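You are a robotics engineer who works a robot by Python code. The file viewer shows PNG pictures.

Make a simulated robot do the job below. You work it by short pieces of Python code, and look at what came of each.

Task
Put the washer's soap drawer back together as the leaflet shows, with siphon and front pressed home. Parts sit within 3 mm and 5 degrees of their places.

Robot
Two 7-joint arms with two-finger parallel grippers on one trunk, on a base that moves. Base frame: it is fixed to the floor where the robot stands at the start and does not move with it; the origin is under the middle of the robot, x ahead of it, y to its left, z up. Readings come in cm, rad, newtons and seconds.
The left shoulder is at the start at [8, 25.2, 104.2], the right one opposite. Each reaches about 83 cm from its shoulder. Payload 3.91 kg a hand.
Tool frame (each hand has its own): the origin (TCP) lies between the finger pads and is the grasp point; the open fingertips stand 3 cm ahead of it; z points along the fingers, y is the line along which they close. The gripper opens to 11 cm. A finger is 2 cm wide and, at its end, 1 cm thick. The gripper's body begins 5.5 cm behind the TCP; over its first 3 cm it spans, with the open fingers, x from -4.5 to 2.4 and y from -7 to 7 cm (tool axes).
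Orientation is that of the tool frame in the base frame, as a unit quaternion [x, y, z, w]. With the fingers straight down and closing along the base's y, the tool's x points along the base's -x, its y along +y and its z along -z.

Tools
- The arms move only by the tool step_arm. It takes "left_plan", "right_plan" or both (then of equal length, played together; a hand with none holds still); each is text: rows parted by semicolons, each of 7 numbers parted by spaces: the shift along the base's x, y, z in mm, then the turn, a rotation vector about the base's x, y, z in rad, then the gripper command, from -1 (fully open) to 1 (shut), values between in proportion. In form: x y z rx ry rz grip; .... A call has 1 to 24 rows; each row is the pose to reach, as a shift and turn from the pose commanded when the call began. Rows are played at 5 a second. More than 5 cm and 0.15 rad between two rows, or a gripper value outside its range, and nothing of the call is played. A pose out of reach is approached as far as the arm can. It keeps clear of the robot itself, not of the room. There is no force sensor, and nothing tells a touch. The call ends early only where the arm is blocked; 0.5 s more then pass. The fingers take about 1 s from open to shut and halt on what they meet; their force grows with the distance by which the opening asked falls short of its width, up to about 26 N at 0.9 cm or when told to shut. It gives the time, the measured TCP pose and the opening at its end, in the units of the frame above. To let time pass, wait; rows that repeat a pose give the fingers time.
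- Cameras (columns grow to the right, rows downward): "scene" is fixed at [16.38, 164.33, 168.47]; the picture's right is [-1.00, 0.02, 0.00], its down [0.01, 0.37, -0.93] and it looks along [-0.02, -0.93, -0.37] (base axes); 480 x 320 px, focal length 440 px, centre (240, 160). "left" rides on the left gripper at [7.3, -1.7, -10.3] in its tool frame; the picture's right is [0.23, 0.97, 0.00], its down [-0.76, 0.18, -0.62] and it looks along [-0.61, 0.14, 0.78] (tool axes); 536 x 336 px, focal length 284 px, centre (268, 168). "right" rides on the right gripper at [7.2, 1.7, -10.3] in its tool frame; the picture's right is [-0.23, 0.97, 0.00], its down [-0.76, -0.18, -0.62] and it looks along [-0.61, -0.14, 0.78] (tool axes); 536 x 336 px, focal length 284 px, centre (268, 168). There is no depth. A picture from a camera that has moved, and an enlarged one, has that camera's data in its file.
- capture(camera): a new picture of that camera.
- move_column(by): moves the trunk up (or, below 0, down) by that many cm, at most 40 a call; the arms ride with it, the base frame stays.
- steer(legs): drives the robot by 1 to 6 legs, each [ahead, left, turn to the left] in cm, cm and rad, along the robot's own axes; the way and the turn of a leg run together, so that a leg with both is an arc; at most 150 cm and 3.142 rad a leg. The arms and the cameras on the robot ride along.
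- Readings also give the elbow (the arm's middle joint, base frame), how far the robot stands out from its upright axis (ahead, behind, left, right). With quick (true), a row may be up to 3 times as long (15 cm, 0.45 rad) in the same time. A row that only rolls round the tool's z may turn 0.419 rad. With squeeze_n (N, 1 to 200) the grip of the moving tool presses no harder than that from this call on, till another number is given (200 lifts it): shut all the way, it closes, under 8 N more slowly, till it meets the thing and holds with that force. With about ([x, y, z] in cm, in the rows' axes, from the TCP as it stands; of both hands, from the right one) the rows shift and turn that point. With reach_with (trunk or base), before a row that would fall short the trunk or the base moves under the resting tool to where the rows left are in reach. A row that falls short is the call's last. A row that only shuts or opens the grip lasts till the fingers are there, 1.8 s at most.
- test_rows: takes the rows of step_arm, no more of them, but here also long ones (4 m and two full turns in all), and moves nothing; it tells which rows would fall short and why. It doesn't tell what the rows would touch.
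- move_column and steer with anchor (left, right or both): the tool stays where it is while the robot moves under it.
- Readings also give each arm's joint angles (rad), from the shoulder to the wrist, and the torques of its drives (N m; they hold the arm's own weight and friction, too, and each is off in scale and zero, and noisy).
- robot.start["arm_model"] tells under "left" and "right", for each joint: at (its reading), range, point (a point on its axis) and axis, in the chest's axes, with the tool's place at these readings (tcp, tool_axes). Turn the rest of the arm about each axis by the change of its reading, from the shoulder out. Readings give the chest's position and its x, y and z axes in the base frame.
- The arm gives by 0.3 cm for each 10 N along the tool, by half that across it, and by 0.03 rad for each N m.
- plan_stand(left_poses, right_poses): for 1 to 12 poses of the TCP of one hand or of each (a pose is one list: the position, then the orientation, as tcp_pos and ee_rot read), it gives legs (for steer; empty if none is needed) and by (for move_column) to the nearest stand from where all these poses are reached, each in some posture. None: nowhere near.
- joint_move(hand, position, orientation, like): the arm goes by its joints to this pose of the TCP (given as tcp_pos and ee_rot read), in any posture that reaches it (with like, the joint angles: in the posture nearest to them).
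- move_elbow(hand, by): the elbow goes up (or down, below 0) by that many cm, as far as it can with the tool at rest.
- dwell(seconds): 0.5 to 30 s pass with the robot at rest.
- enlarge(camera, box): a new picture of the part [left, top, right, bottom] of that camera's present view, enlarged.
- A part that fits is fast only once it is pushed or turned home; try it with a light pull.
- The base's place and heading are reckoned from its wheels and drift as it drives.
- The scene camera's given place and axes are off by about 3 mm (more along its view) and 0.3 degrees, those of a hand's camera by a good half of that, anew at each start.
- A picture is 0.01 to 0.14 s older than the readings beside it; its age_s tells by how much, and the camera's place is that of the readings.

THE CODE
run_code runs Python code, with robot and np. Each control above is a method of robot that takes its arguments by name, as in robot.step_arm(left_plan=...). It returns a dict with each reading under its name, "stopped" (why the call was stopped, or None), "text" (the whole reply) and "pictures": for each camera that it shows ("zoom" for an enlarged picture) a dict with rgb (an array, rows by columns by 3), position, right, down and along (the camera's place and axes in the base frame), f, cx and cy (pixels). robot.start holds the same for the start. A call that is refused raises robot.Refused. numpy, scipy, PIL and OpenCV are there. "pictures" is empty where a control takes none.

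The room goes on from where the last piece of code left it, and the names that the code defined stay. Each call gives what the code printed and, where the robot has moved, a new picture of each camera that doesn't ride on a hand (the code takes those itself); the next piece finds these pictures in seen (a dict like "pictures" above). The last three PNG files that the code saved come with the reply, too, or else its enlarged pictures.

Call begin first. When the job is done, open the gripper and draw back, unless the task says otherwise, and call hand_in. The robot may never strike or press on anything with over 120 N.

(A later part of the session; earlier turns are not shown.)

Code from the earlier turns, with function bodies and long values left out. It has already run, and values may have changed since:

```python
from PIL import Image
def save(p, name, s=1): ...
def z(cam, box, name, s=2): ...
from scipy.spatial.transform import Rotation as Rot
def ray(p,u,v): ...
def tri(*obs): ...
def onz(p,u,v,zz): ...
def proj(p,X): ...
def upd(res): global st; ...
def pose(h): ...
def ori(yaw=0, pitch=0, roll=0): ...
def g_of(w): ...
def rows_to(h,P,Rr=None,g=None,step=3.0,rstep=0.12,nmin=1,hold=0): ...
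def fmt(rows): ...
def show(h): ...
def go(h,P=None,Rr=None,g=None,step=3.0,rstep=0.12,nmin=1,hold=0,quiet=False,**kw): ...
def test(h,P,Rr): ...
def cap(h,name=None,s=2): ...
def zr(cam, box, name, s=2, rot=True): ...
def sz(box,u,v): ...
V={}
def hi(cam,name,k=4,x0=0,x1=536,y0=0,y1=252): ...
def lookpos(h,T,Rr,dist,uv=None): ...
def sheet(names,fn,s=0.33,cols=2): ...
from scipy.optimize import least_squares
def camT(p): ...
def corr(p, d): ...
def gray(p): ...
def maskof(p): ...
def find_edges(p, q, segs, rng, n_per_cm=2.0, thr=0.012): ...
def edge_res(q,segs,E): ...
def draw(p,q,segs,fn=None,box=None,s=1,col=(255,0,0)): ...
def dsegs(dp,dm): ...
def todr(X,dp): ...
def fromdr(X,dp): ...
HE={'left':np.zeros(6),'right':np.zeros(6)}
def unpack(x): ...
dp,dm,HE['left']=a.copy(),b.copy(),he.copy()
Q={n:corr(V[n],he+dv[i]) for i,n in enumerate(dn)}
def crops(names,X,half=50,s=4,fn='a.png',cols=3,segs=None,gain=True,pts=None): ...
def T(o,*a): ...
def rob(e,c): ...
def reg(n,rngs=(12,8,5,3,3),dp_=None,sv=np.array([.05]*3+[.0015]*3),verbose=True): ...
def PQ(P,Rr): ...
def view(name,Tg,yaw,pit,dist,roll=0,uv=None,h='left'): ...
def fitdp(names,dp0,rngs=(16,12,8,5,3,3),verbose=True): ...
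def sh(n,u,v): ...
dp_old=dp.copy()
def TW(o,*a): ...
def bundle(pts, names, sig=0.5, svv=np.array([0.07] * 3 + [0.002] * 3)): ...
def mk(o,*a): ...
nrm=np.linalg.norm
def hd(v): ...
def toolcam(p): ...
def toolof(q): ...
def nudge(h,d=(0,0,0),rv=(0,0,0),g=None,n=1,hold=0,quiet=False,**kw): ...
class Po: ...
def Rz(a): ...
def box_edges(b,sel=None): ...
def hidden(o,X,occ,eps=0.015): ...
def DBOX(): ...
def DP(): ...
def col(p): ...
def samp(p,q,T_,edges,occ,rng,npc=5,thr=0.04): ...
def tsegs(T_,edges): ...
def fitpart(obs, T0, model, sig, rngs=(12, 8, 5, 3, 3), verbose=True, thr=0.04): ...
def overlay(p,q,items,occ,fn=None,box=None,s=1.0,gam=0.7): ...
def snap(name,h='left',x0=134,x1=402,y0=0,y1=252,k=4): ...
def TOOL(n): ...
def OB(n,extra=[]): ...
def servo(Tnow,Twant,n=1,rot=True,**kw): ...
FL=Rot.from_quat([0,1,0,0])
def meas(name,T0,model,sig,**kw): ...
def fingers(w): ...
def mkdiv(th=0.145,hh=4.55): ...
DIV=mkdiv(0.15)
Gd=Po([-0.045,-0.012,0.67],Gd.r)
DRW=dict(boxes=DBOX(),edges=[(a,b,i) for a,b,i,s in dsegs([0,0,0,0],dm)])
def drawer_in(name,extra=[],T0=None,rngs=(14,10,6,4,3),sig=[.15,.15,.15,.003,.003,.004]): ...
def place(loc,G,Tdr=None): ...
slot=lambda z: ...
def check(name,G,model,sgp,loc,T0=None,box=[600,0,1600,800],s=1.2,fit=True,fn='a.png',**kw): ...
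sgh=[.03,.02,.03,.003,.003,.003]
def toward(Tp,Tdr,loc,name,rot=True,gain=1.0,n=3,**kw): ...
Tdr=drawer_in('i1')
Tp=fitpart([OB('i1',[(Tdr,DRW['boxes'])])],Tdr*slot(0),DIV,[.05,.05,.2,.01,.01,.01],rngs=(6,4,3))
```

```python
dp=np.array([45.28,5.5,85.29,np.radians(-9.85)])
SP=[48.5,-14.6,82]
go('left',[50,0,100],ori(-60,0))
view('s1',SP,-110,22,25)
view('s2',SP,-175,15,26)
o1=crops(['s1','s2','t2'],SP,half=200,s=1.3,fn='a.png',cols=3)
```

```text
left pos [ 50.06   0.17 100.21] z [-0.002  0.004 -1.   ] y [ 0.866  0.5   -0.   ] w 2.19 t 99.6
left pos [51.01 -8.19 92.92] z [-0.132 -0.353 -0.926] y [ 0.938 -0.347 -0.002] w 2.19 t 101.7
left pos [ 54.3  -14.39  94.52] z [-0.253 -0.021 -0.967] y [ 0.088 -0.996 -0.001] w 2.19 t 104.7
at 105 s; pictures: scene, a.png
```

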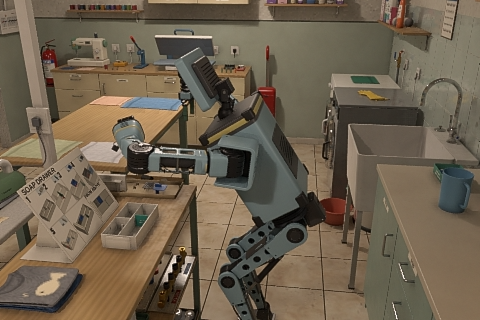

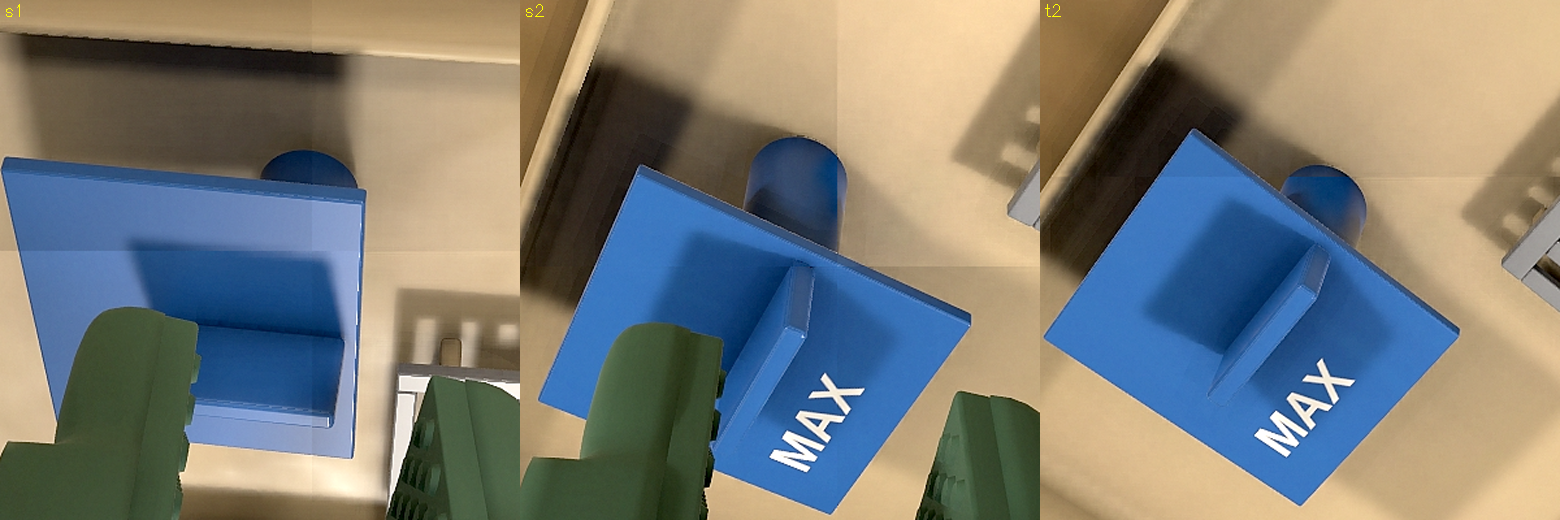

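```python
def sipmodel(m,camp=None):
    a,b,th,tx,ty,rad,ln=m
    pb=((-a/2,-b/2,-th),(a/2,b/2,0)); tb=((-0.65,-0.21,0),(2.37,0.21,1.62))
    E=[]
    # outer silhouette: of each side the top edge, or the lower one where the side faces the camera
    for ax,s,h in((0,1,a/2),(0,-1,a/2),(1,1,b/2),(1,-1,b/2)):
        o=(b if ax==0 else a)/2-0.15
        zz=-th+0.02 if (camp is not None and s*camp[ax]>h) else -0.02
        A=np.zeros(3);B=np.zeros(3);A[ax]=B[ax]=s*h;A[1-ax]=-o;B[1-ax]=o;A[2]=B[2]=zz; ins=np.zeros(3); ins[ax]=-s
        E.append((A,B,ins,np.array([-1,0,1])/2**.5))
    if camp is not None:
        a0=np.arctan2(camp[1]-ty,camp[0]-tx); an=a0+np.linspace(-1.45,1.45,9)
        pt=lambda t,z,r=rad: np.array([tx+r*np.cos(t),ty+r*np.sin(t),z])
        for t0,t1 in zip(an[:-1],an[1:]): E.append((pt(t0,-ln,rad*1.01),pt(t1,-ln,rad*1.01),-np.array([np.cos((t0+t1)/2),np.sin((t0+t1)/2),0]),np.array([-1,0,1])/2**.5))
        for s in(-1,1):
            t=a0+s*np.arccos(rad/np.hypot(camp[1]-ty,camp[0]-tx)); E.append((pt(t,-ln),pt(t,-th),-np.array([np.cos(t),np.sin(t),0]),np.array([-1,0,1])/2**.5))
    return dict(edges=E,boxes=[pb,tb])
def jointfit(names,T0,mfun,m0,msig,sig,rngs=(14,10,6,4,3),extra=[]):
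    base={n:corr(V[n],HE['left']) for n in names}; nm=len(m0); x=np.zeros(6+nm+6*len(names)); m0=np.array(m0,float)
    for n in names:
        if 'w' not in V[n]: V[n]['w']=11.0
    cp={n:T0.inv()(base[n]['position']) for n in names}
    svv=np.array([.07]*3+[.002]*3)
    def parts(x): return T0.d(x[:6]),m0+x[6:6+nm],{n:corr(base[n],d) for n,d in zip(names,x[6+nm:].reshape(-1,6))}
    for rng in rngs:
        T_,m,q=parts(x); Es={}
        for n in names:
            M=mfun(m,cp[n]); Es[n]=samp(V[n],q[n],T_,M['edges'],[(Po(*toolof(q[n])),fingers(V[n]['w'])),(T_,M['boxes'])]+extra,rng)
        def f(x):
            T_,m,q=parts(x)
            return np.concatenate([rob(edge_res(q[n],tsegs(T_,mfun(m,cp[n])['edges']),Es[n]),max(1,rng/4)) for n in names]+[x[:6]/sig,x[6:6+nm]/msig,(x[6+nm:].reshape(-1,6)/svv).ravel()])
        x=least_squares(f,x,x_scale='jac',max_nfev=15).x
    T_,m,q=parts(x)
    for n in names:
        Q[n]=q[n]; print(n,len(Es[n]),np.median(np.abs(edge_res(q[n],tsegs(T_,mfun(m,cp[n])['edges']),Es[n]))).round(2),end='; ')
    print('\n',T_,m); return T_,m
V['s1']['w']=V['s2']['w']=2.19; V['f1']['w']=1.96
Ts0=Po([47.3,-14.39,83.4],Rz(-8.35)*Rot.from_euler('y',-1.0,degrees=True))
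sn=['s1','s2','t1','t2','t3','t4','f1']
Ts,sm=jointfit(sn,Ts0,sipmodel,[5.25,5.76,0.28,1.35,0,0.8,3.2],np.array([.2,.2,.1,.3,.2,.2,.4]),np.array([.3,.3,.3,.03,.03,.03]))
def multi(names,T_,mfun,m,X,half,s,fn):
    ims=[]
    for n in names:
        c=proj(Q[n],X).astype(int); H,W=V[n]['rgb'].shape[:2]; x0=int(np.clip(c[0]-half,0,W-2*half)); y0=int(np.clip(c[1]-half,0,H-2*half))
        ims.append(overlay(V[n],Q[n],[(T_,mfun(m,T_.inv()(Q[n]['position'])),(255,0,0))],OB(n)[2],None,[x0,y0,x0+2*half,y0+2*half],s))
    while len(ims)%2: ims.append(np.zeros_like(ims[0]))
    Image.fromarray(np.vstack([np.hstack(ims[i:i+2]) for i in range(0,len(ims),2)])).save(fn)
multi(['s1','s2','t2','f1'],Ts,sipmodel,sm,SP,200,1.5,'a.png')
```

```text
s1 107 0.1; s2 121 0.22; t1 89 0.18; t2 132 0.21; t3 60 0.4; t4 102 0.1; f1 110 0.24; 
 p=[ 47.402 -14.437  83.514] rpy=[ 0.24 -1.77 -8.42] [ 5.204  5.73   0.292  1.401 -0.015  0.85   3.33 ]
at 105 s; pictures: a.png
```

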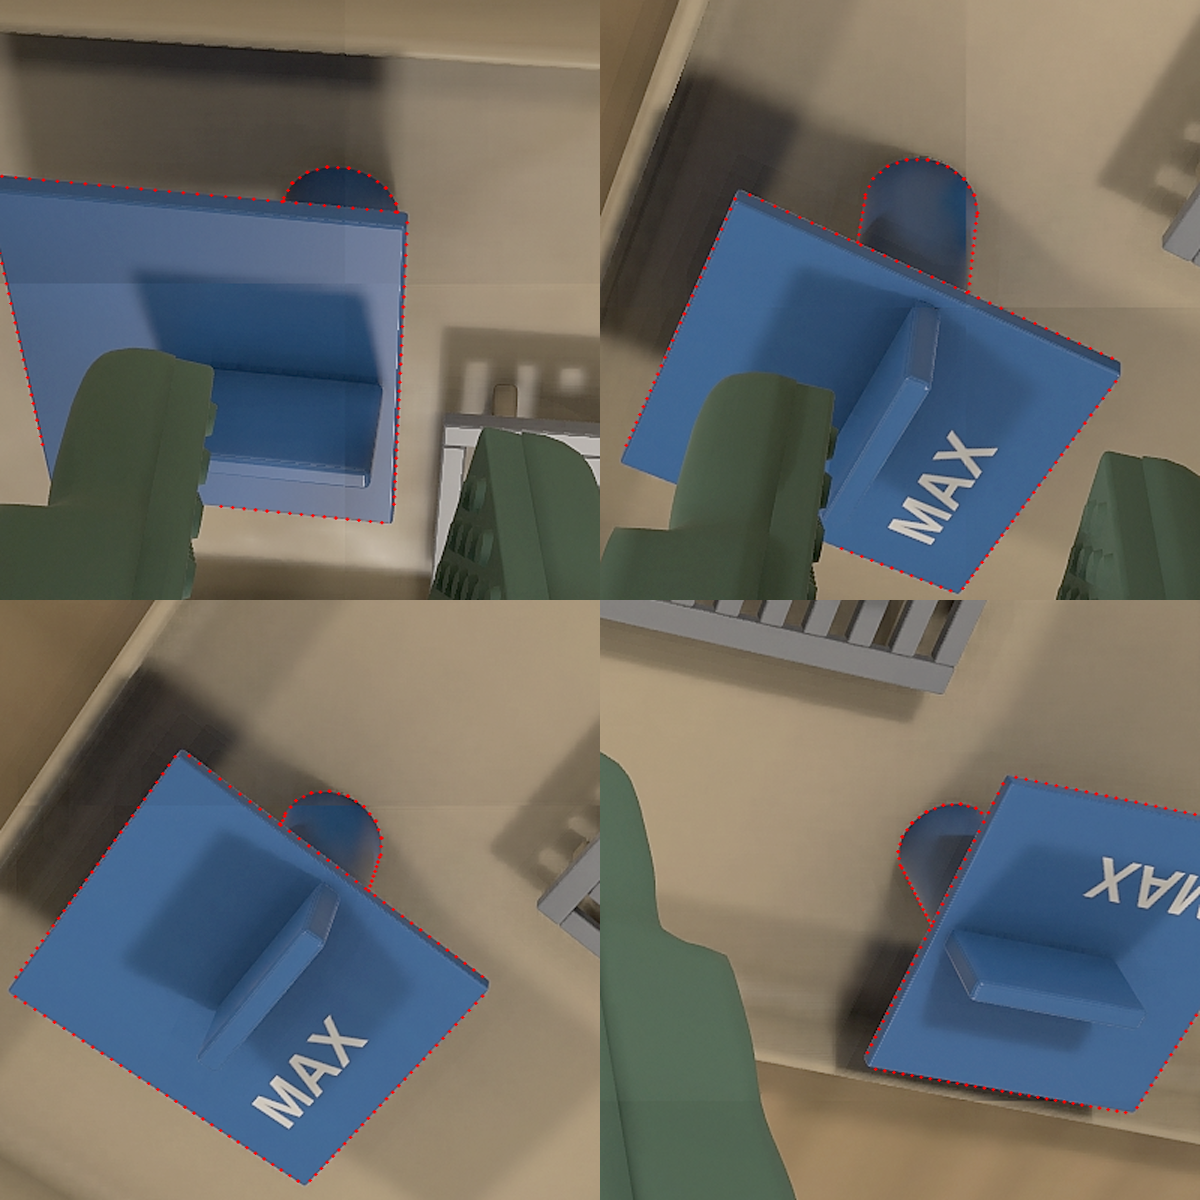

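```python
sm[4]=0
Gs0=Po([0.86,0,3.3],FL).inv()
Wt=Ts*Gs0.inv(); print(Wt)
go('left',[50,-14,97],ori(-100,0))
go('left',Wt.p+[0,0,7],Wt.r)
go('left',Wt.p+[0,0,2.2],Wt.r,step=1.5)
SIP=sipmodel(sm,np.array([-6.4,1.5,14]))
sgs=[.2,.2,.2,.005,.005,.02]
snap('k1'); T1=fitpart([OB('k1')],Ts,SIP,sgs,rngs=(20,12,8,5,3,3)); print(TOOL('k1').inv()*T1, 'want',Gs0)
overlay(V['k1'],Q['k1'],[(T1,SIP,(255,0,0))],OB('k1')[2],'a.png',[100,0,1000,800],1.0);
```

```text
p=[ 48.15  -14.562  86.839] rpy=[179.76   1.77 171.58]
left pos [ 50.   -13.8   97.19] z [ 0.006 -0.008 -1.   ] y [ 0.985 -0.17   0.008] w 2.19 t 108.0
left pos [ 48.35 -14.65  93.81] z [ 0.022 -0.004 -1.   ] y [ 0.146  0.989 -0.   ] w 2.19 t 111.2
left pos [ 48.09 -14.41  89.03] z [ 0.03  -0.002 -1.   ] y [0.15  0.989 0.002] w 2.19 t 112.4
fit [(73, 0.15)] dx [ 0.158 -0.084 -0.109] [-0.03  0.15  0.19] sd [0.009 0.005 0.028] [0.28 0.27 0.15]
p=[ 0.772 -0.089  5.413] rpy=[-179.78   -0.16  179.64] want p=[ 0.86 -0.    3.3 ] rpy=[-180.    0.  180.]
at 112 s; pictures: scene, a.png
```

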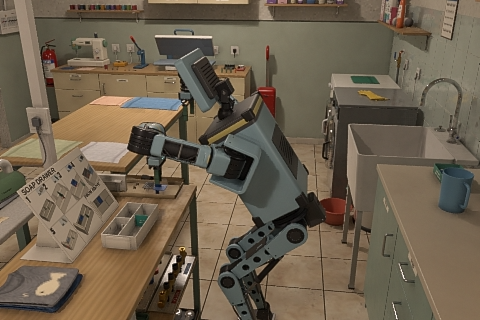

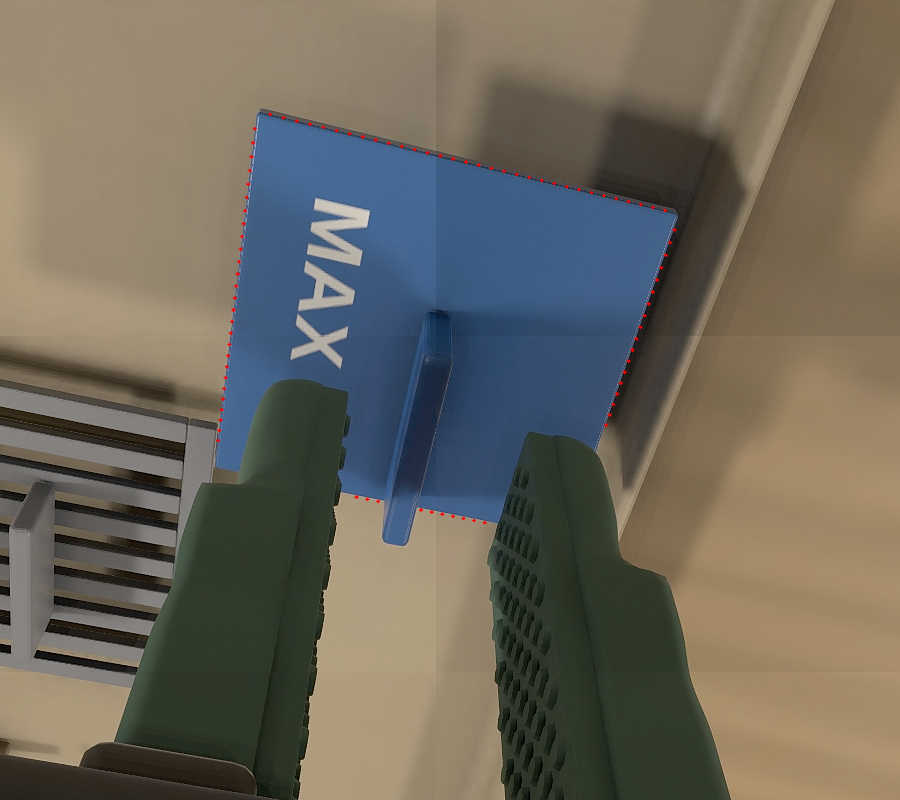

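```python
def align(name,T_,model,sg,G,tol=(0.15,0.07,0.12),its=4,first=True):
    for it in range(its):
        Tl=TOOL(name); e=(Tl.inv()*T_).p-G.p
        if np.all(np.abs(e)<tol): break
        k=1.0 if (it==0 and first) else 0.7
        nudge('left',Tl.r.apply(e*k),n=max(2,int(nrm(e)/0.5)),quiet=True)
        snap(name); T_=fitpart([OB(name)],T_,model,sg,rngs=(20,12,8,5,3,3),verbose=False); print('in tool',TOOL(name).inv()*T_)
    return T_
T1=align('k1',T1,SIP,[.2,.2,.2,.002,.002,.02],Gs0)
overlay(V['k1'],Q['k1'],[(T1,SIP,(255,0,0))],OB('k1')[2],'a.png',[100,0,1000,800],1.0);
```

```text
in tool p=[0.764 0.081 3.283] rpy=[-179.88   -0.21  179.61]
in tool p=[0.816 0.034 3.239] rpy=[-179.83   -0.23  179.61]
at 114 s; pictures: scene, a.png
```

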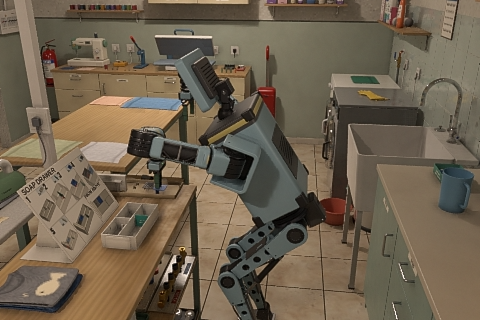

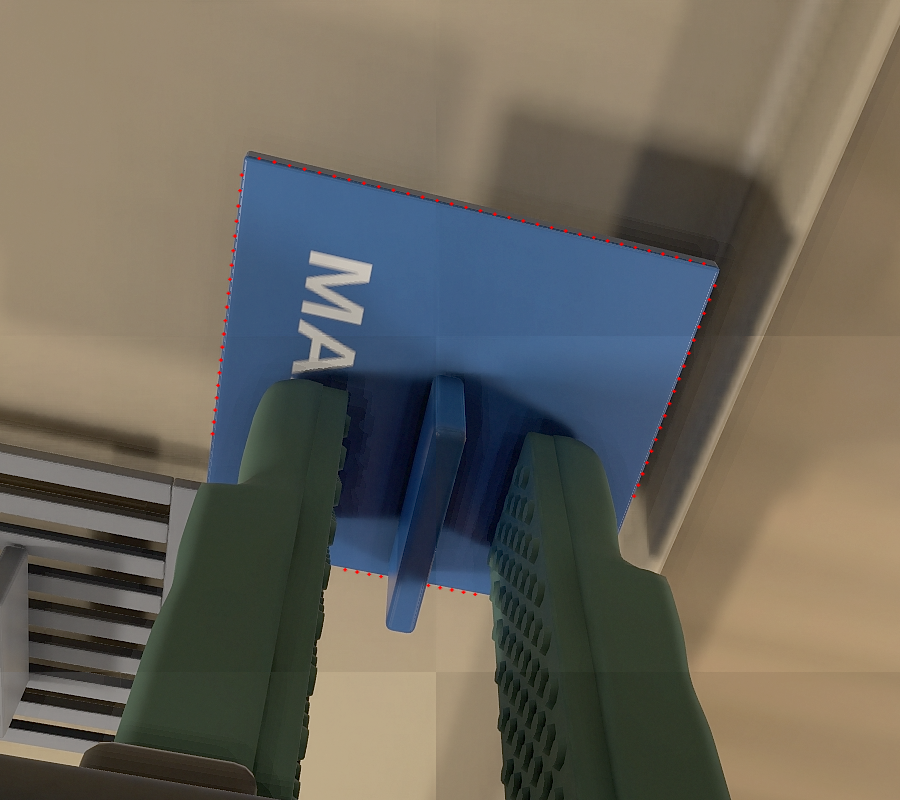

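```python
nudge('left',g=g_of(0.9),hold=2)
nudge('left',g=1.0,hold=3)
SIP=sipmodel(sm,None)
snap('k2'); T2=fitpart([OB('k2')],T1,SIP,[.2,.2,.2,.01,.01,.02]); print(TOOL('k2').inv()*T2)
nudge('left',(0,0,1.5),n=5)
nudge('left',(0,0,2.5),n=5)
nudge('left',(0,0,3),n=3)
snap('k3'); T3=fitpart([OB('k3')],TOOL('k3')*TOOL('k2').inv()*T2,SIP,[.2,.2,.2,.02,.02,.02]); Gs=TOOL('k3').inv()*T3; print(Gs)
overlay(V['k3'],Q['k3'],[(T3,SIP,(255,0,0))],OB('k3')[2],'a.png',[250,100,900,700],1.8);
```

```text
left pos [ 48.33 -14.66  86.95] z [ 0.03  -0.002 -1.   ] y [0.15  0.989 0.002] w 0.97 t 115.2
left pos [ 48.33 -14.66  86.95] z [ 0.03  -0.002 -1.   ] y [0.15  0.989 0.002] w 0.26 t 116.4
fit [(71, 0.07)] dx [-0.102 -0.029  0.035] [-0.21 -0.1  -0.5 ] sd [0.009 0.005 0.022] [0.46 0.46 0.14]
p=[0.925 0.001 3.203] rpy=[ 179.95   -0.13 -179.88]
left pos [ 48.34 -14.74  88.36] z [ 0.03  -0.002 -1.   ] y [0.148 0.989 0.002] w 0.26 t 117.7
left pos [ 48.27 -14.67  90.93] z [ 0.03  -0.002 -1.   ] y [0.15  0.989 0.002] w 0.26 t 119.0
left pos [ 48.25 -14.79  93.75] z [ 0.03  -0.002 -1.   ] y [0.15  0.989 0.002] w 0.26 t 120.0
fit [(71, 0.09)] dx [ 0.009 -0.007 -0.019] [-0.4  -0.32 -0.09] sd [0.011 0.006 0.023] [0.61 0.53 0.16]
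p=[ 0.916 -0.006  3.221] rpy=[ 179.55    0.19 -179.8 ]
at 120 s; pictures: scene, a.png
```

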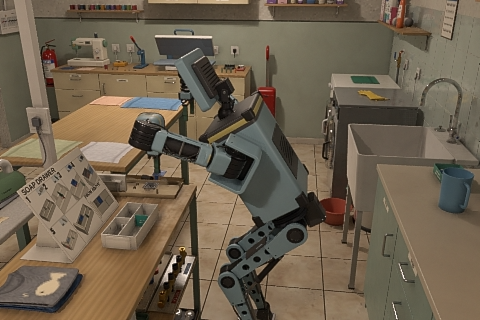

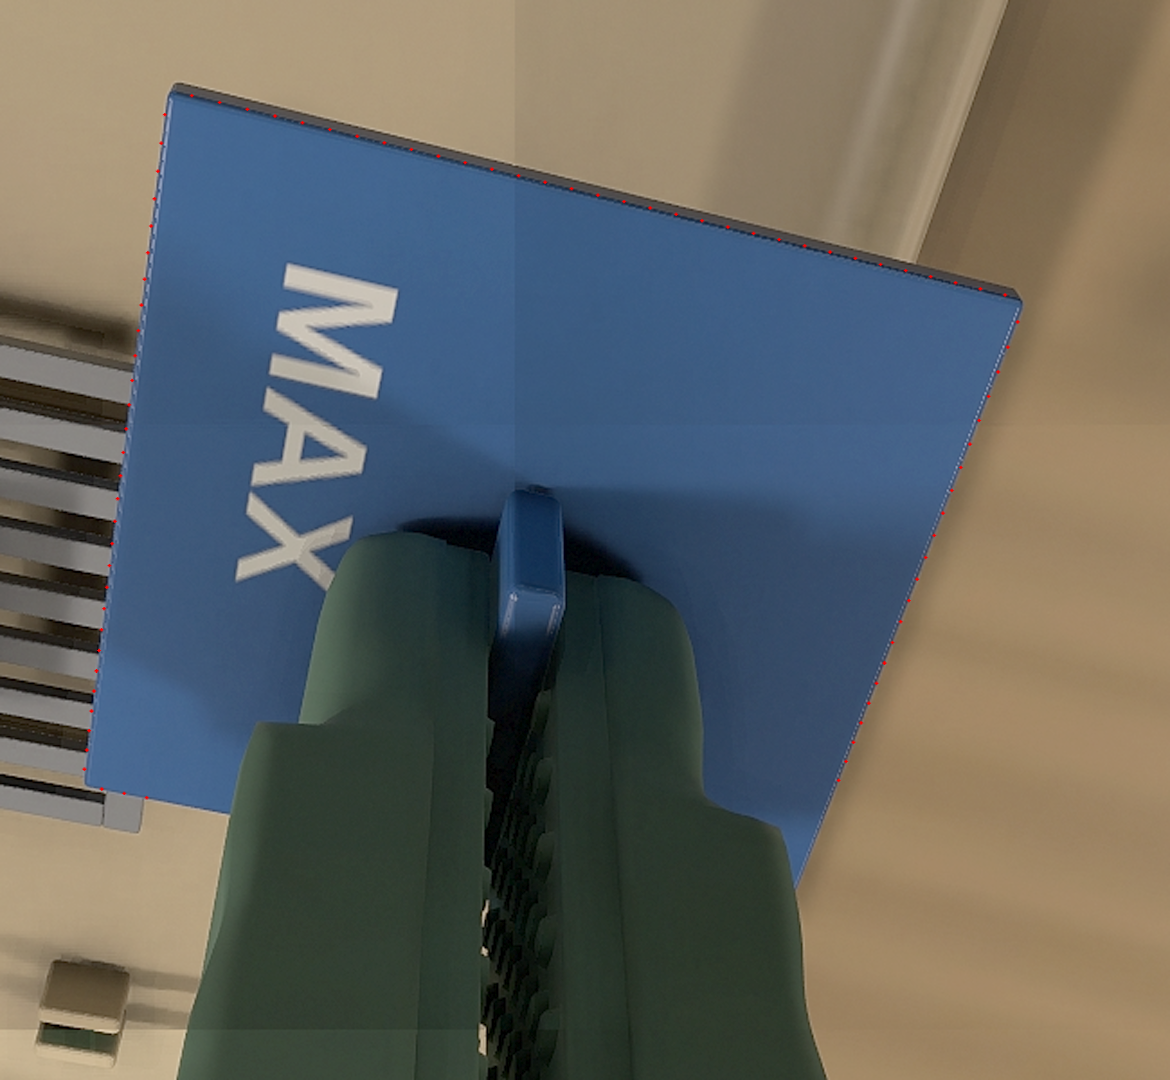

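```python
Gs=Po([0.92,0,3.21],Rot.from_euler('xyz',[179.9,0,-179.85],degrees=True))
sip=lambda z: Po([9.838,15.42,z],Rz(-90))
Wt=place(sip(4.5),Gs); print(Wt)
nudge('left',(0,0,4))
go('left',[Wt.p[0]-3,Wt.p[1]-3,98],Wt.r)
go('left',[Wt.p[0],Wt.p[1],96],Wt.r,step=1.5)
go('left',Wt.p,Wt.r,step=1)
sgh=[.03,.02,.03,.003,.003,.003]
Tp,Tdr=check('m1',Gs,SIP,sgh,sip(4.5),box=[300,0,1700,900],s=0.9)
```

```text
p=[57.45  18.104 93.   ] rpy=[179.9   0.   80.3]
left pos [ 48.19 -14.78  97.76] z [ 0.03  -0.004 -1.   ] y [0.148 0.989 0.   ] w 0.26 t 120.7
left pos [54.5  15.26 98.18] z [-0.    -0.003 -1.   ] y [ 0.986 -0.168  0.   ] w 0.26 t 124.0
left pos [57.35 17.9  95.87] z [ 0.006 -0.    -1.   ] y [ 0.984 -0.176  0.006] w 0.26 t 125.2
left pos [57.44 18.17 93.13] z [ 0.007 -0.002 -1.   ] y [ 0.986 -0.166  0.007] w 0.26 t 126.3
fit [(69, 0.11)] dx [-0.043 -0.003 -0.036] [-0.02 -0.03 -0.  ] sd [0.006 0.004 0.017] [0.17 0.17 0.1 ]
fit [(281, 0.37)] dx [ 0.017  0.    -0.153] [ 0.15 -0.31 -0.14] sd [0.01  0.15  0.028] [0.11 0.12 0.04]
in hand p=[ 0.963 -0.003  3.246] rpy=[ 179.88    0.03 -179.85]
drawer p=[45.296  5.498 85.137] rpy=[ 0.15 -0.31 -9.99]
part in drawer p=[ 9.935 15.432  4.654] rpy=[  0.09  -0.17 -89.79]  err [0.097 0.012 0.154]
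at 126 s; pictures: scene, a.png
```

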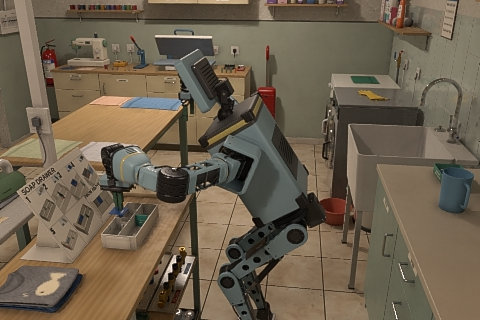

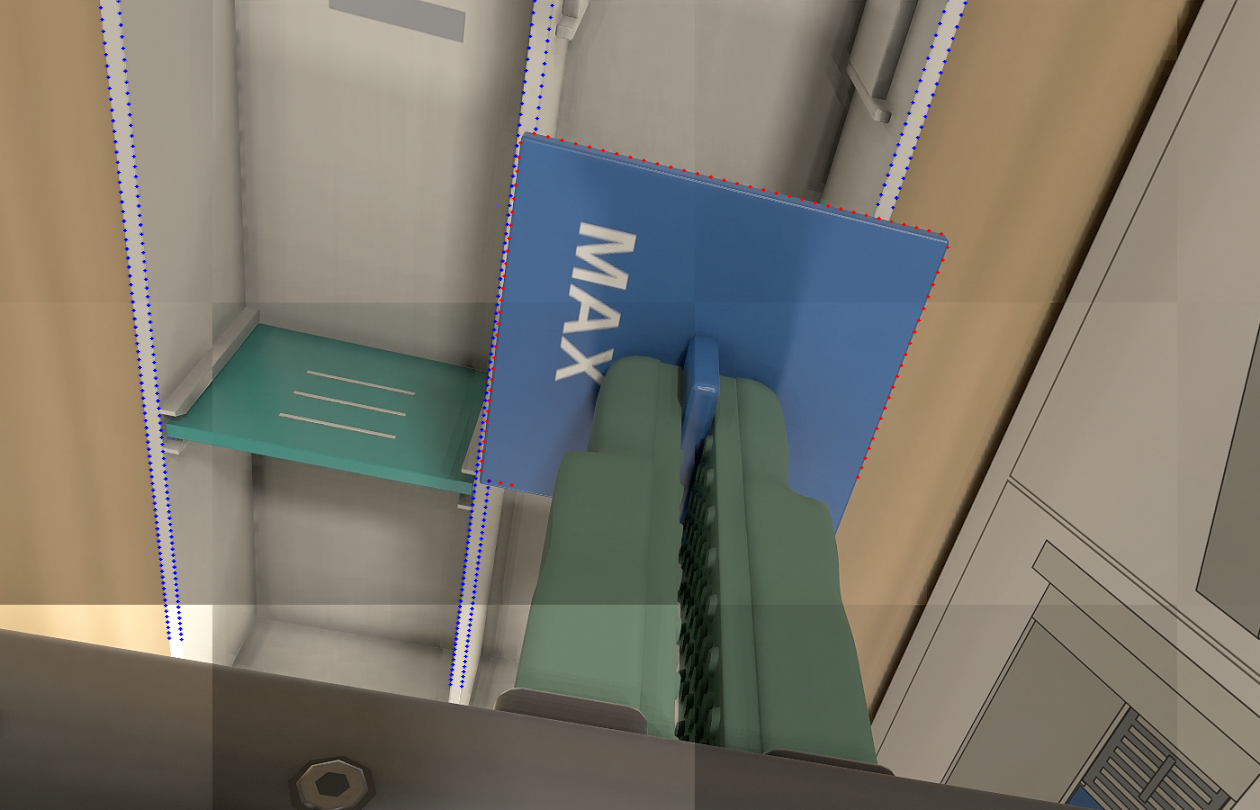

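```python
DPo=Po(dp_old[:3],Rot.from_euler('z',dp_old[3]))
def flo(n,u,v): return todr(onz(Q[n],u,v,dp_old[2]-5.02),dp_old)
for uv in ((797,171),(816,176),(789,275),(771,271),(834,180),(853,185),(825,284),(807,280),(376,319),(395,323),(383,416),(363,411)):
    print(flo('d2',450+uv[0],uv[1]))
```

```text
[ 2.134 16.842 -5.02 ]
[ 2.137 17.388 -5.02 ]
[ 4.761 17.391 -5.02 ]
[ 4.772 16.861 -5.02 ]
[ 2.121 17.903 -5.02 ]
[ 2.123 18.454 -5.02 ]
[ 4.767 18.464 -5.02 ]
[ 4.777 17.93  -5.02 ]
[ 8.464  6.304 -5.02 ]
[ 8.456  6.835 -5.02 ]
[11.113  6.877 -5.02 ]
[11.093  6.297 -5.02 ]
at 126 s; pictures: none, as the robot has not moved
```

```python
def marks(m):
    x0,x1,ya,yb,wd,zf=m; E=[]
    for yc_ in(ya,yb):
        E+= [(np.array([x0+.1,yc_-wd/2,zf]),np.array([x1-.1,yc_-wd/2,zf]),np.array([0,1.,0]),-np.array([1,.6,0])/1.17),
             (np.array([x0+.1,yc_+wd/2,zf]),np.array([x1-.1,yc_+wd/2,zf]),np.array([0,-1.,0]),-np.array([1,.6,0])/1.17),
             (np.array([x0,yc_-wd/2+.05,zf]),np.array([x0,yc_+wd/2-.05,zf]),np.array([1.,0,0]),-np.array([1,.6,0])/1.17),
             (np.array([x1,yc_-wd/2+.05,zf]),np.array([x1,yc_+wd/2-.05,zf]),np.array([-1.,0,0]),-np.array([1,.6,0])/1.17)]
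    return E
mm=np.array([2.13,4.77,17.12,18.19,0.54,-5.02]); vn=['d1','d2','d3','d4','d5','d6','d7','d8']
for rng in(6,3,3):
    Es={n:samp(V[n],Q[n],DPo,marks(mm),[(DPo,DRW['boxes']),(TOOL(n),fingers(11))],rng) for n in vn}
    mm=least_squares(lambda m:np.concatenate([rob(edge_res(Q[n],tsegs(DPo,marks(m)),Es[n]),1) for n in vn]),mm).x
print(mm,[(len(Es[n]),np.median(np.abs(edge_res(Q[n],tsegs(DPo,marks(mm)),Es[n]))).round(2)) for n in vn])
DRW=dict(boxes=DBOX(),edges=[(a,b,i) for a,b,i,s in dsegs([0,0,0,0],dm)]+marks(mm))
for yy in (9.14,10.035):
    for (xa,xb) in((0.32,0.56),(6.29,6.53)):
        for s in(-1,1): DRW['edges'].append((np.array([xa,yy+s*0.045,0]),np.array([xb,yy+s*0.045,0]),np.array([0,-s*1.,0])))
SIP=sipmodel(sm,np.array([-6.4,0,14])); SIP['edges']=SIP['edges'][:4]
Tp,Tdr=check('m1',Gs,SIP,sgh,sip(4.5),box=[300,0,1700,900],s=0.9)
```

```text
[ 2.112  4.776 17.146 18.224  0.56  -5.113] [(60, np.float64(0.03)), (60, np.float64(0.14)), (60, np.float64(0.14)), (47, np.float64(0.15)), (57, np.float64(0.26)), (60, np.float64(0.24)), (60, np.float64(0.31)), (60, np.float64(0.89))]
fit [(71, 0.21)] dx [ 0.022 -0.004 -0.026] [-0.04 -0.03  0.01] sd [0.006 0.004 0.017] [0.16 0.17 0.1 ]
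fit [(328, 0.32)] dx [ 0.018 -0.159 -0.151] [ 0.17 -0.27 -0.13] sd [0.01  0.01  0.028] [0.11 0.11 0.04]
in hand p=[ 0.898 -0.004  3.236] rpy=[ 179.86    0.03 -179.86]
drawer p=[45.271  5.341 85.139] rpy=[ 0.17 -0.27 -9.98]
part in drawer p=[ 9.931 15.527  4.662] rpy=[  0.11  -0.19 -89.78]  err [0.093 0.107 0.162]
at 126 s; pictures: a.png
```

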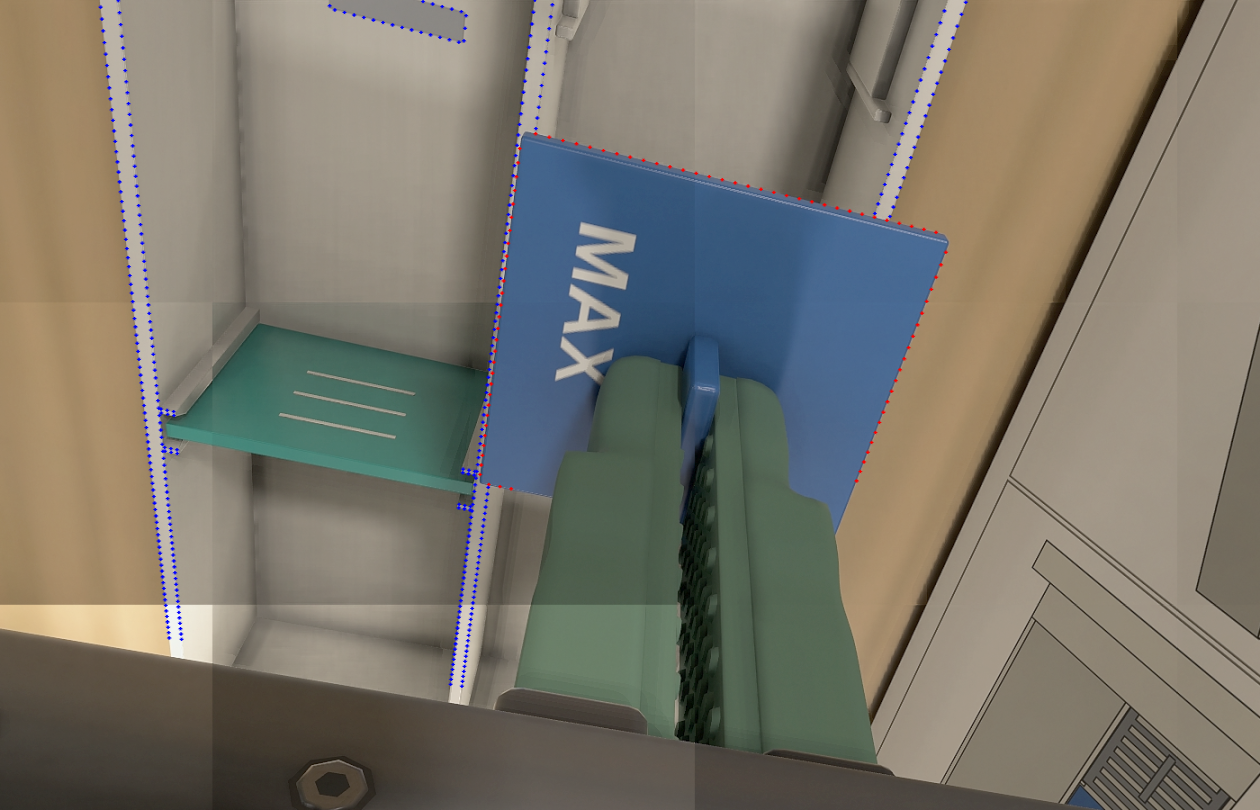

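```python
Gs=Po([0.905,-0.003,3.23],Gs.r)
def fine(name,G,model,loc,Tp,Tdr,tol=0.06,its=6,gain=0.55,**kw):
    for it in range(its):
        rel=Tdr.inv()*Tp; err=rel.p-loc.p
        if max(abs(err[:2]))<tol: break
        toward(Tp,Tdr,Po([*loc.p[:2],rel.p[2]],loc.r),name,rot=False,gain=gain,n=2)
        Tp,Tdr=check(name,G,model,sgh,loc,**kw)
    return Tp,Tdr
toward(Tp,Tdr,sip(1.5),'m1',rot=False,n=6)
Tp,Tdr=check('m2',Gs,SIP,sgh,sip(1.5),box=[300,0,1700,900],s=0.9)
Tp,Tdr=fine('m2',Gs,SIP,sip(1.5),Tp,Tdr,box=[300,0,1700,900],s=0.9)
```

```text
move [-0.093 -0.082 -3.163] [0. 0. 0.]
fit [(71, 0.15)] dx [ 0.008 -0.002 -0.009] [-0.02 -0.02  0.03] sd [0.006 0.004 0.016] [0.16 0.17 0.1 ]
fit [(322, 0.28)] dx [-0.081 -0.146 -0.055] [ 0.11 -0.23 -0.16] sd [0.012 0.01  0.028] [0.11 0.09 0.04]
in hand p=[ 0.897 -0.005  3.239] rpy=[ 179.88    0.02 -179.88]
drawer p=[45.175  5.37  85.235] rpy=[  0.11  -0.23 -10.01]
part in drawer p=[ 9.858 15.582  1.427] rpy=[ -0.43  -0.19 -89.79]  err [ 0.02   0.162 -0.073]
move [-0.026 -0.086 -0.   ] [0. 0. 0.]
fit [(71, 0.11)] dx [ 0.008 -0.001 -0.01 ] [-0.02 -0.03  0.03] sd [0.006 0.004 0.016] [0.16 0.17 0.1 ]
fit [(313, 0.27)] dx [ 0.001 -0.15  -0.02 ] [ 0.1  -0.36  0.02] sd [0.011 0.009 0.027] [0.1  0.08 0.04]
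in hand p=[ 0.897 -0.004  3.24 ] rpy=[ 179.88    0.03 -179.88]
drawer p=[45.255  5.352 85.27 ] rpy=[ 0.1  -0.36 -9.83]
part in drawer p=[ 9.788 15.515  1.393] rpy=[ -0.41  -0.18 -89.81]  err [-0.05   0.095 -0.107]
move [ 0.018 -0.056  0.   ] [0. 0. 0.]
fit [(71, 0.14)] dx [ 0.007 -0.003 -0.007] [-0.02 -0.02  0.03] sd [0.006 0.004 0.016] [0.16 0.17 0.1 ]
fit [(314, 0.33)] dx [ 0.022 -0.161 -0.094] [ 0.1  -0.24 -0.01] sd [0.012 0.01  0.028] [0.11 0.09 0.04]
in hand p=[ 0.898 -0.006  3.237] rpy=[ 179.88    0.02 -179.88]
drawer p=[45.274  5.337 85.196] rpy=[ 0.1  -0.24 -9.87]
part in drawer p=[ 9.861 15.369  1.39 ] rpy=[ -0.36  -0.26 -89.79]  err [ 0.023 -0.051 -0.11 ]
at 129 s; pictures: scene, a.png
```

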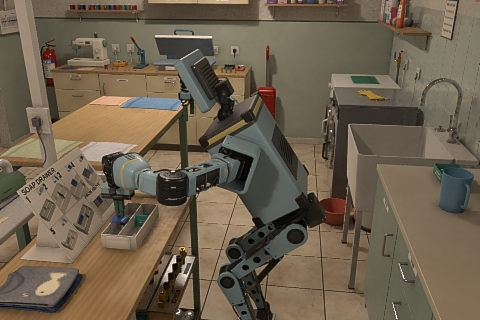

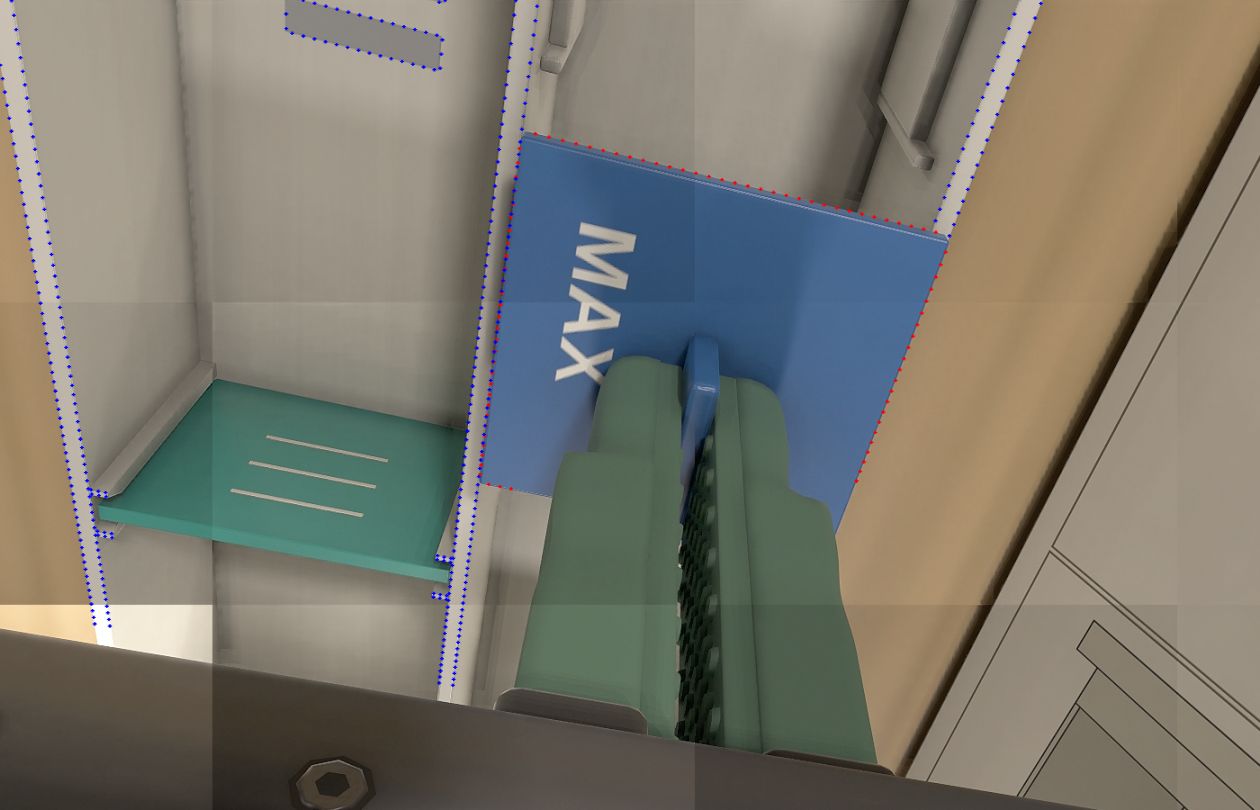

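```python
def descend(name,G,model,locf,zs,Tp,Tdr,lat=0.15,lag=0.2,**kw):
    for zt in zs:
        cur=(Tdr.inv()*Tp).p[2]
        nudge('left',(0,0,zt-cur),n=max(3,int(abs(zt-cur)/0.2)),quiet=True)
        Tp,Tdr=check(name,G,model,sgh,locf(zt),**kw)
        e=(Tdr.inv()*Tp).p-locf(zt).p
        if abs(e[2])>lag or max(abs(e[:2]))>lat or nrm((TOOL(name).inv()*Tp).p-G.p)>0.1: print('HALT at',zt); break
    return Tp,Tdr
Tp,Tdr=descend('m3',Gs,SIP,sip,[0.9,0.45,0.0,-0.6,-1.1],Tp,Tdr,box=[300,0,1700,900],s=0.9)
```

```text
fit [(71, 0.13)] dx [ 0.009 -0.001 -0.013] [-0.02 -0.02  0.03] sd [0.006 0.004 0.016] [0.16 0.17 0.1 ]
fit [(304, 0.28)] dx [-0.064 -0.061 -0.045] [ 0.02 -0.27 -0.08] sd [0.011 0.009 0.026] [0.1  0.08 0.04]
in hand p=[ 0.896 -0.004  3.243] rpy=[ 179.88    0.02 -179.88]
drawer p=[45.207  5.45  85.245] rpy=[ 0.02 -0.27 -9.93]
part in drawer p=[ 9.776 15.364  0.962] rpy=[ -0.26  -0.15 -89.81]  err [-0.062 -0.056  0.062]
fit [(71, 0.12)] dx [ 0.008 -0.001 -0.01 ] [-0.03 -0.02  0.02] sd [0.006 0.004 0.016] [0.16 0.17 0.1 ]
fit [(295, 0.36)] dx [-0.145  0.289  0.143] [ 0.08 -0.23 -0.19] sd [0.011 0.022 0.024] [0.1  0.07 0.04]
in hand p=[ 0.897 -0.004  3.24 ] rpy=[ 179.87    0.02 -179.87]
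drawer p=[45.187  5.81  85.433] rpy=[  0.08  -0.23 -10.04]
part in drawer p=[ 9.859 14.887  0.331] rpy=[ -0.43  -0.12 -89.69]  err [ 0.021 -0.533 -0.119]
HALT at 0.45
at 131 s; pictures: scene, a.png
```

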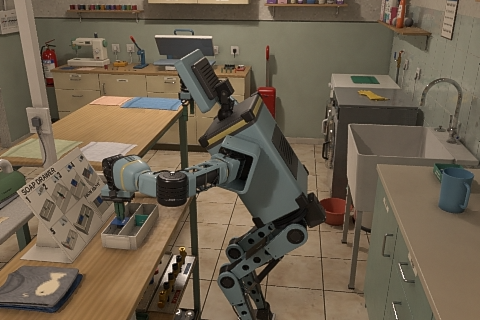

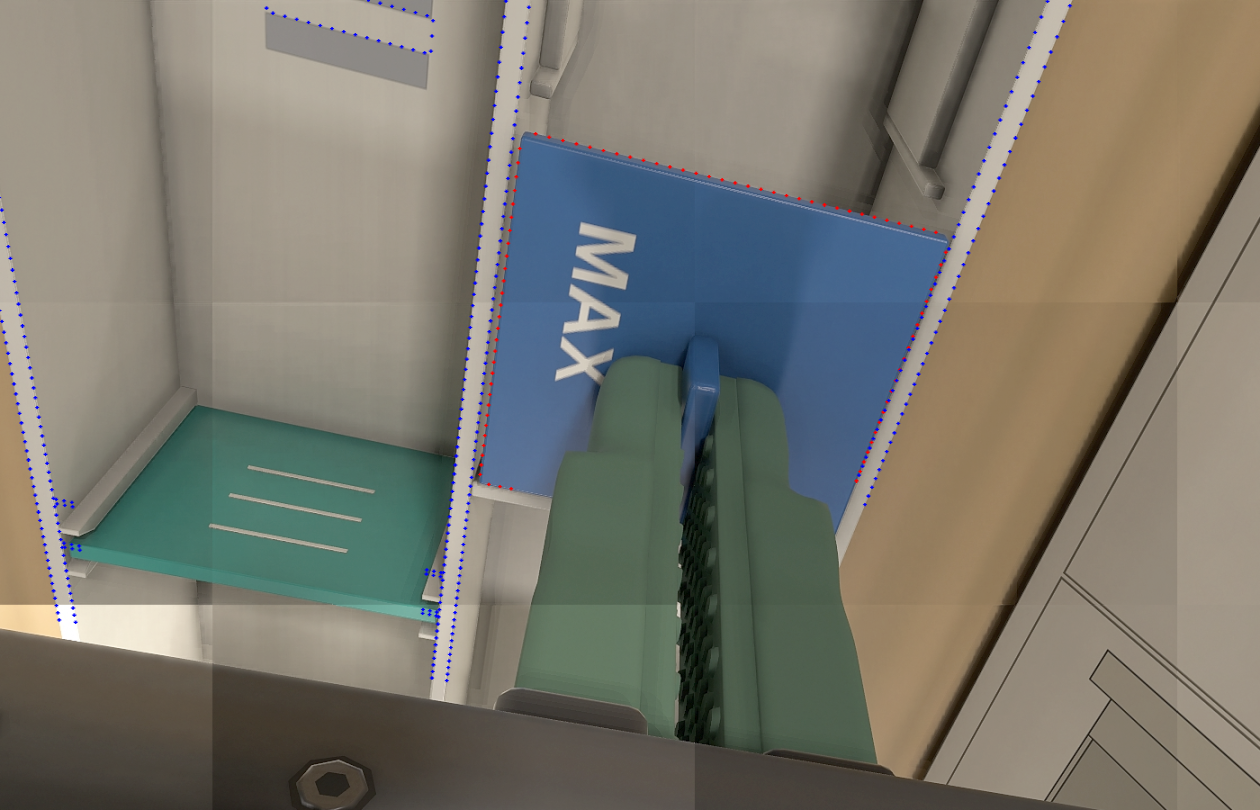

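```python
dp=np.array([45.23,5.39,85.24,np.radians(-9.92)])
def score(name,T_,model,extra):
    p,q,occ=OB(name,extra); E=samp(p,q,T_,model['edges'],occ+[(T_,model['boxes'])],3,thr=0.02)
    return int((np.abs(edge_res(q,tsegs(T_,model['edges']),E))<1.0).sum())
def drawer_in(name,extra=[],T0=None,rngs=(14,10,6,4,3),sig=[.2,.2,.15,.003,.003,.005],starts=((0,0),(0,-.2),(0,.2),(.15,0),(-.15,0))):
    T0=DP() if T0 is None else T0; best=None
    for sx,sy in starts:
        T_=fitpart([OB(name,extra)],T0.d(np.array([sx,sy,0,0,0,0.])),DRW,sig,rngs=rngs,thr=0.02,verbose=False); s=score(name,T_,DRW,extra)
        if best is None or s>best[0]: best=(s,T_)
    print('drawer inliers',best[0]); return best[1]
def check(name,G,model,sgp,loc,T0=None,box=[600,0,1600,800],s=1.2,fit=True,fn='a.png',**kw):
    snap(name,x0=0,x1=536)
    Tp=TOOL(name)*G
    if fit: Tp=fitpart([OB(name,[(DP(),DRW['boxes'])])],Tp,model,sgp,rngs=(6,4,3),verbose=False)
    Tdr=drawer_in(name,[(Tp,model['boxes'])],T0,**kw)
    rel=Tdr.inv()*Tp; print(' hand',TOOL(name).inv()*Tp,'| drawer',Tdr,'\n part in drawer',rel,' err',rel.p-loc.p)
    overlay(V[name],Q[name],[(Tp,model,(255,0,0)),(Tdr,DRW,(0,0,255))],OB(name)[2]+[(Tp,model['boxes']),(Tdr,DRW['boxes'])],fn,box,s)
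    return Tp,Tdr
Tp,Tdr=check('m3',Gs,SIP,sgh,sip(0.45),box=[300,0,1700,900],s=0.9)
```

```text
drawer inliers 285
 hand p=[ 0.897 -0.004  3.24 ] rpy=[ 179.87    0.02 -179.87] | drawer p=[45.092  5.25  85.437] rpy=[  0.09  -0.19 -10.03] 
 part in drawer p=[ 9.858 15.453  0.331] rpy=[ -0.39  -0.13 -89.7 ]  err [ 0.02   0.033 -0.119]
at 131 s; pictures: a.png
```

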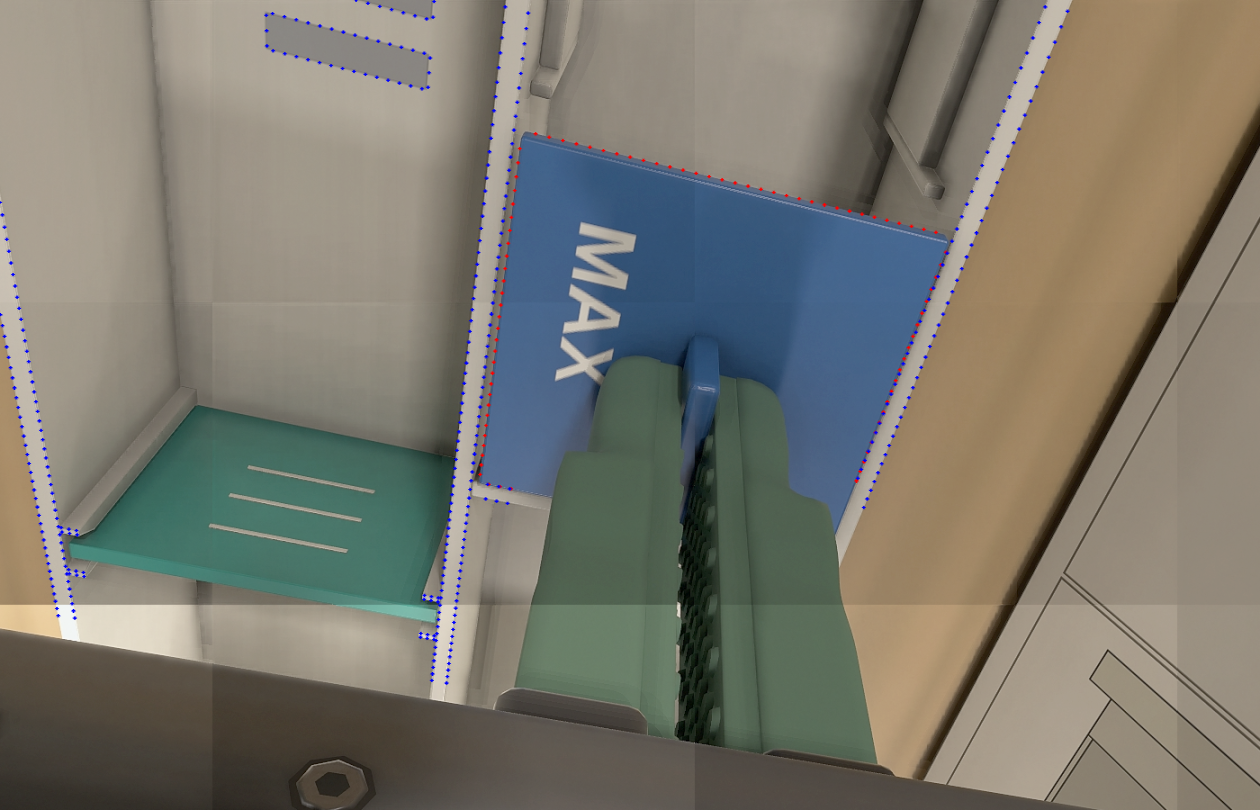

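```python
Tp,Tdr=descend('m3',Gs,SIP,sip,[-0.15,-0.6,-1.0,-1.4],Tp,Tdr,box=[300,0,1700,900],s=0.9)
```

```text
drawer inliers 283
 hand p=[ 0.9   -0.004  3.232] rpy=[ 179.88    0.02 -179.87] | drawer p=[45.118  5.246 85.277] rpy=[  0.04  -0.15 -10.06] 
 part in drawer p=[ 9.83  15.533  0.009] rpy=[ -0.33  -0.16 -89.67]  err [-0.008  0.113  0.159]
drawer inliers 266
 hand p=[ 0.896 -0.003  3.247] rpy=[ 179.87    0.03 -179.88] | drawer p=[45.184  5.398 85.33 ] rpy=[ 0.06 -0.08 -9.98] 
 part in drawer p=[ 9.874 15.458 -0.749] rpy=[ -0.31  -0.13 -89.77]  err [ 0.036  0.038 -0.149]
drawer inliers 249
 hand p=[ 0.896 -0.002  3.247] rpy=[ 179.87    0.03 -179.89] | drawer p=[45.282  5.458 85.352] rpy=[ 0.09 -0.07 -9.9 ] 
 part in drawer p=[ 9.794 15.447 -1.038] rpy=[ -0.28  -0.07 -89.77]  err [-0.044  0.027 -0.038]
drawer inliers 248
 hand p=[ 0.895 -0.002  3.25 ] rpy=[ 179.87    0.03 -179.89] | drawer p=[45.367  5.361 85.355] rpy=[ 0.05 -0.11 -9.98] 
 part in drawer p=[ 9.8   15.447 -1.402] rpy=[ -0.33  -0.1  -89.72]  err [-0.038  0.027 -0.002]
at 135 s; pictures: scene, a.png
```

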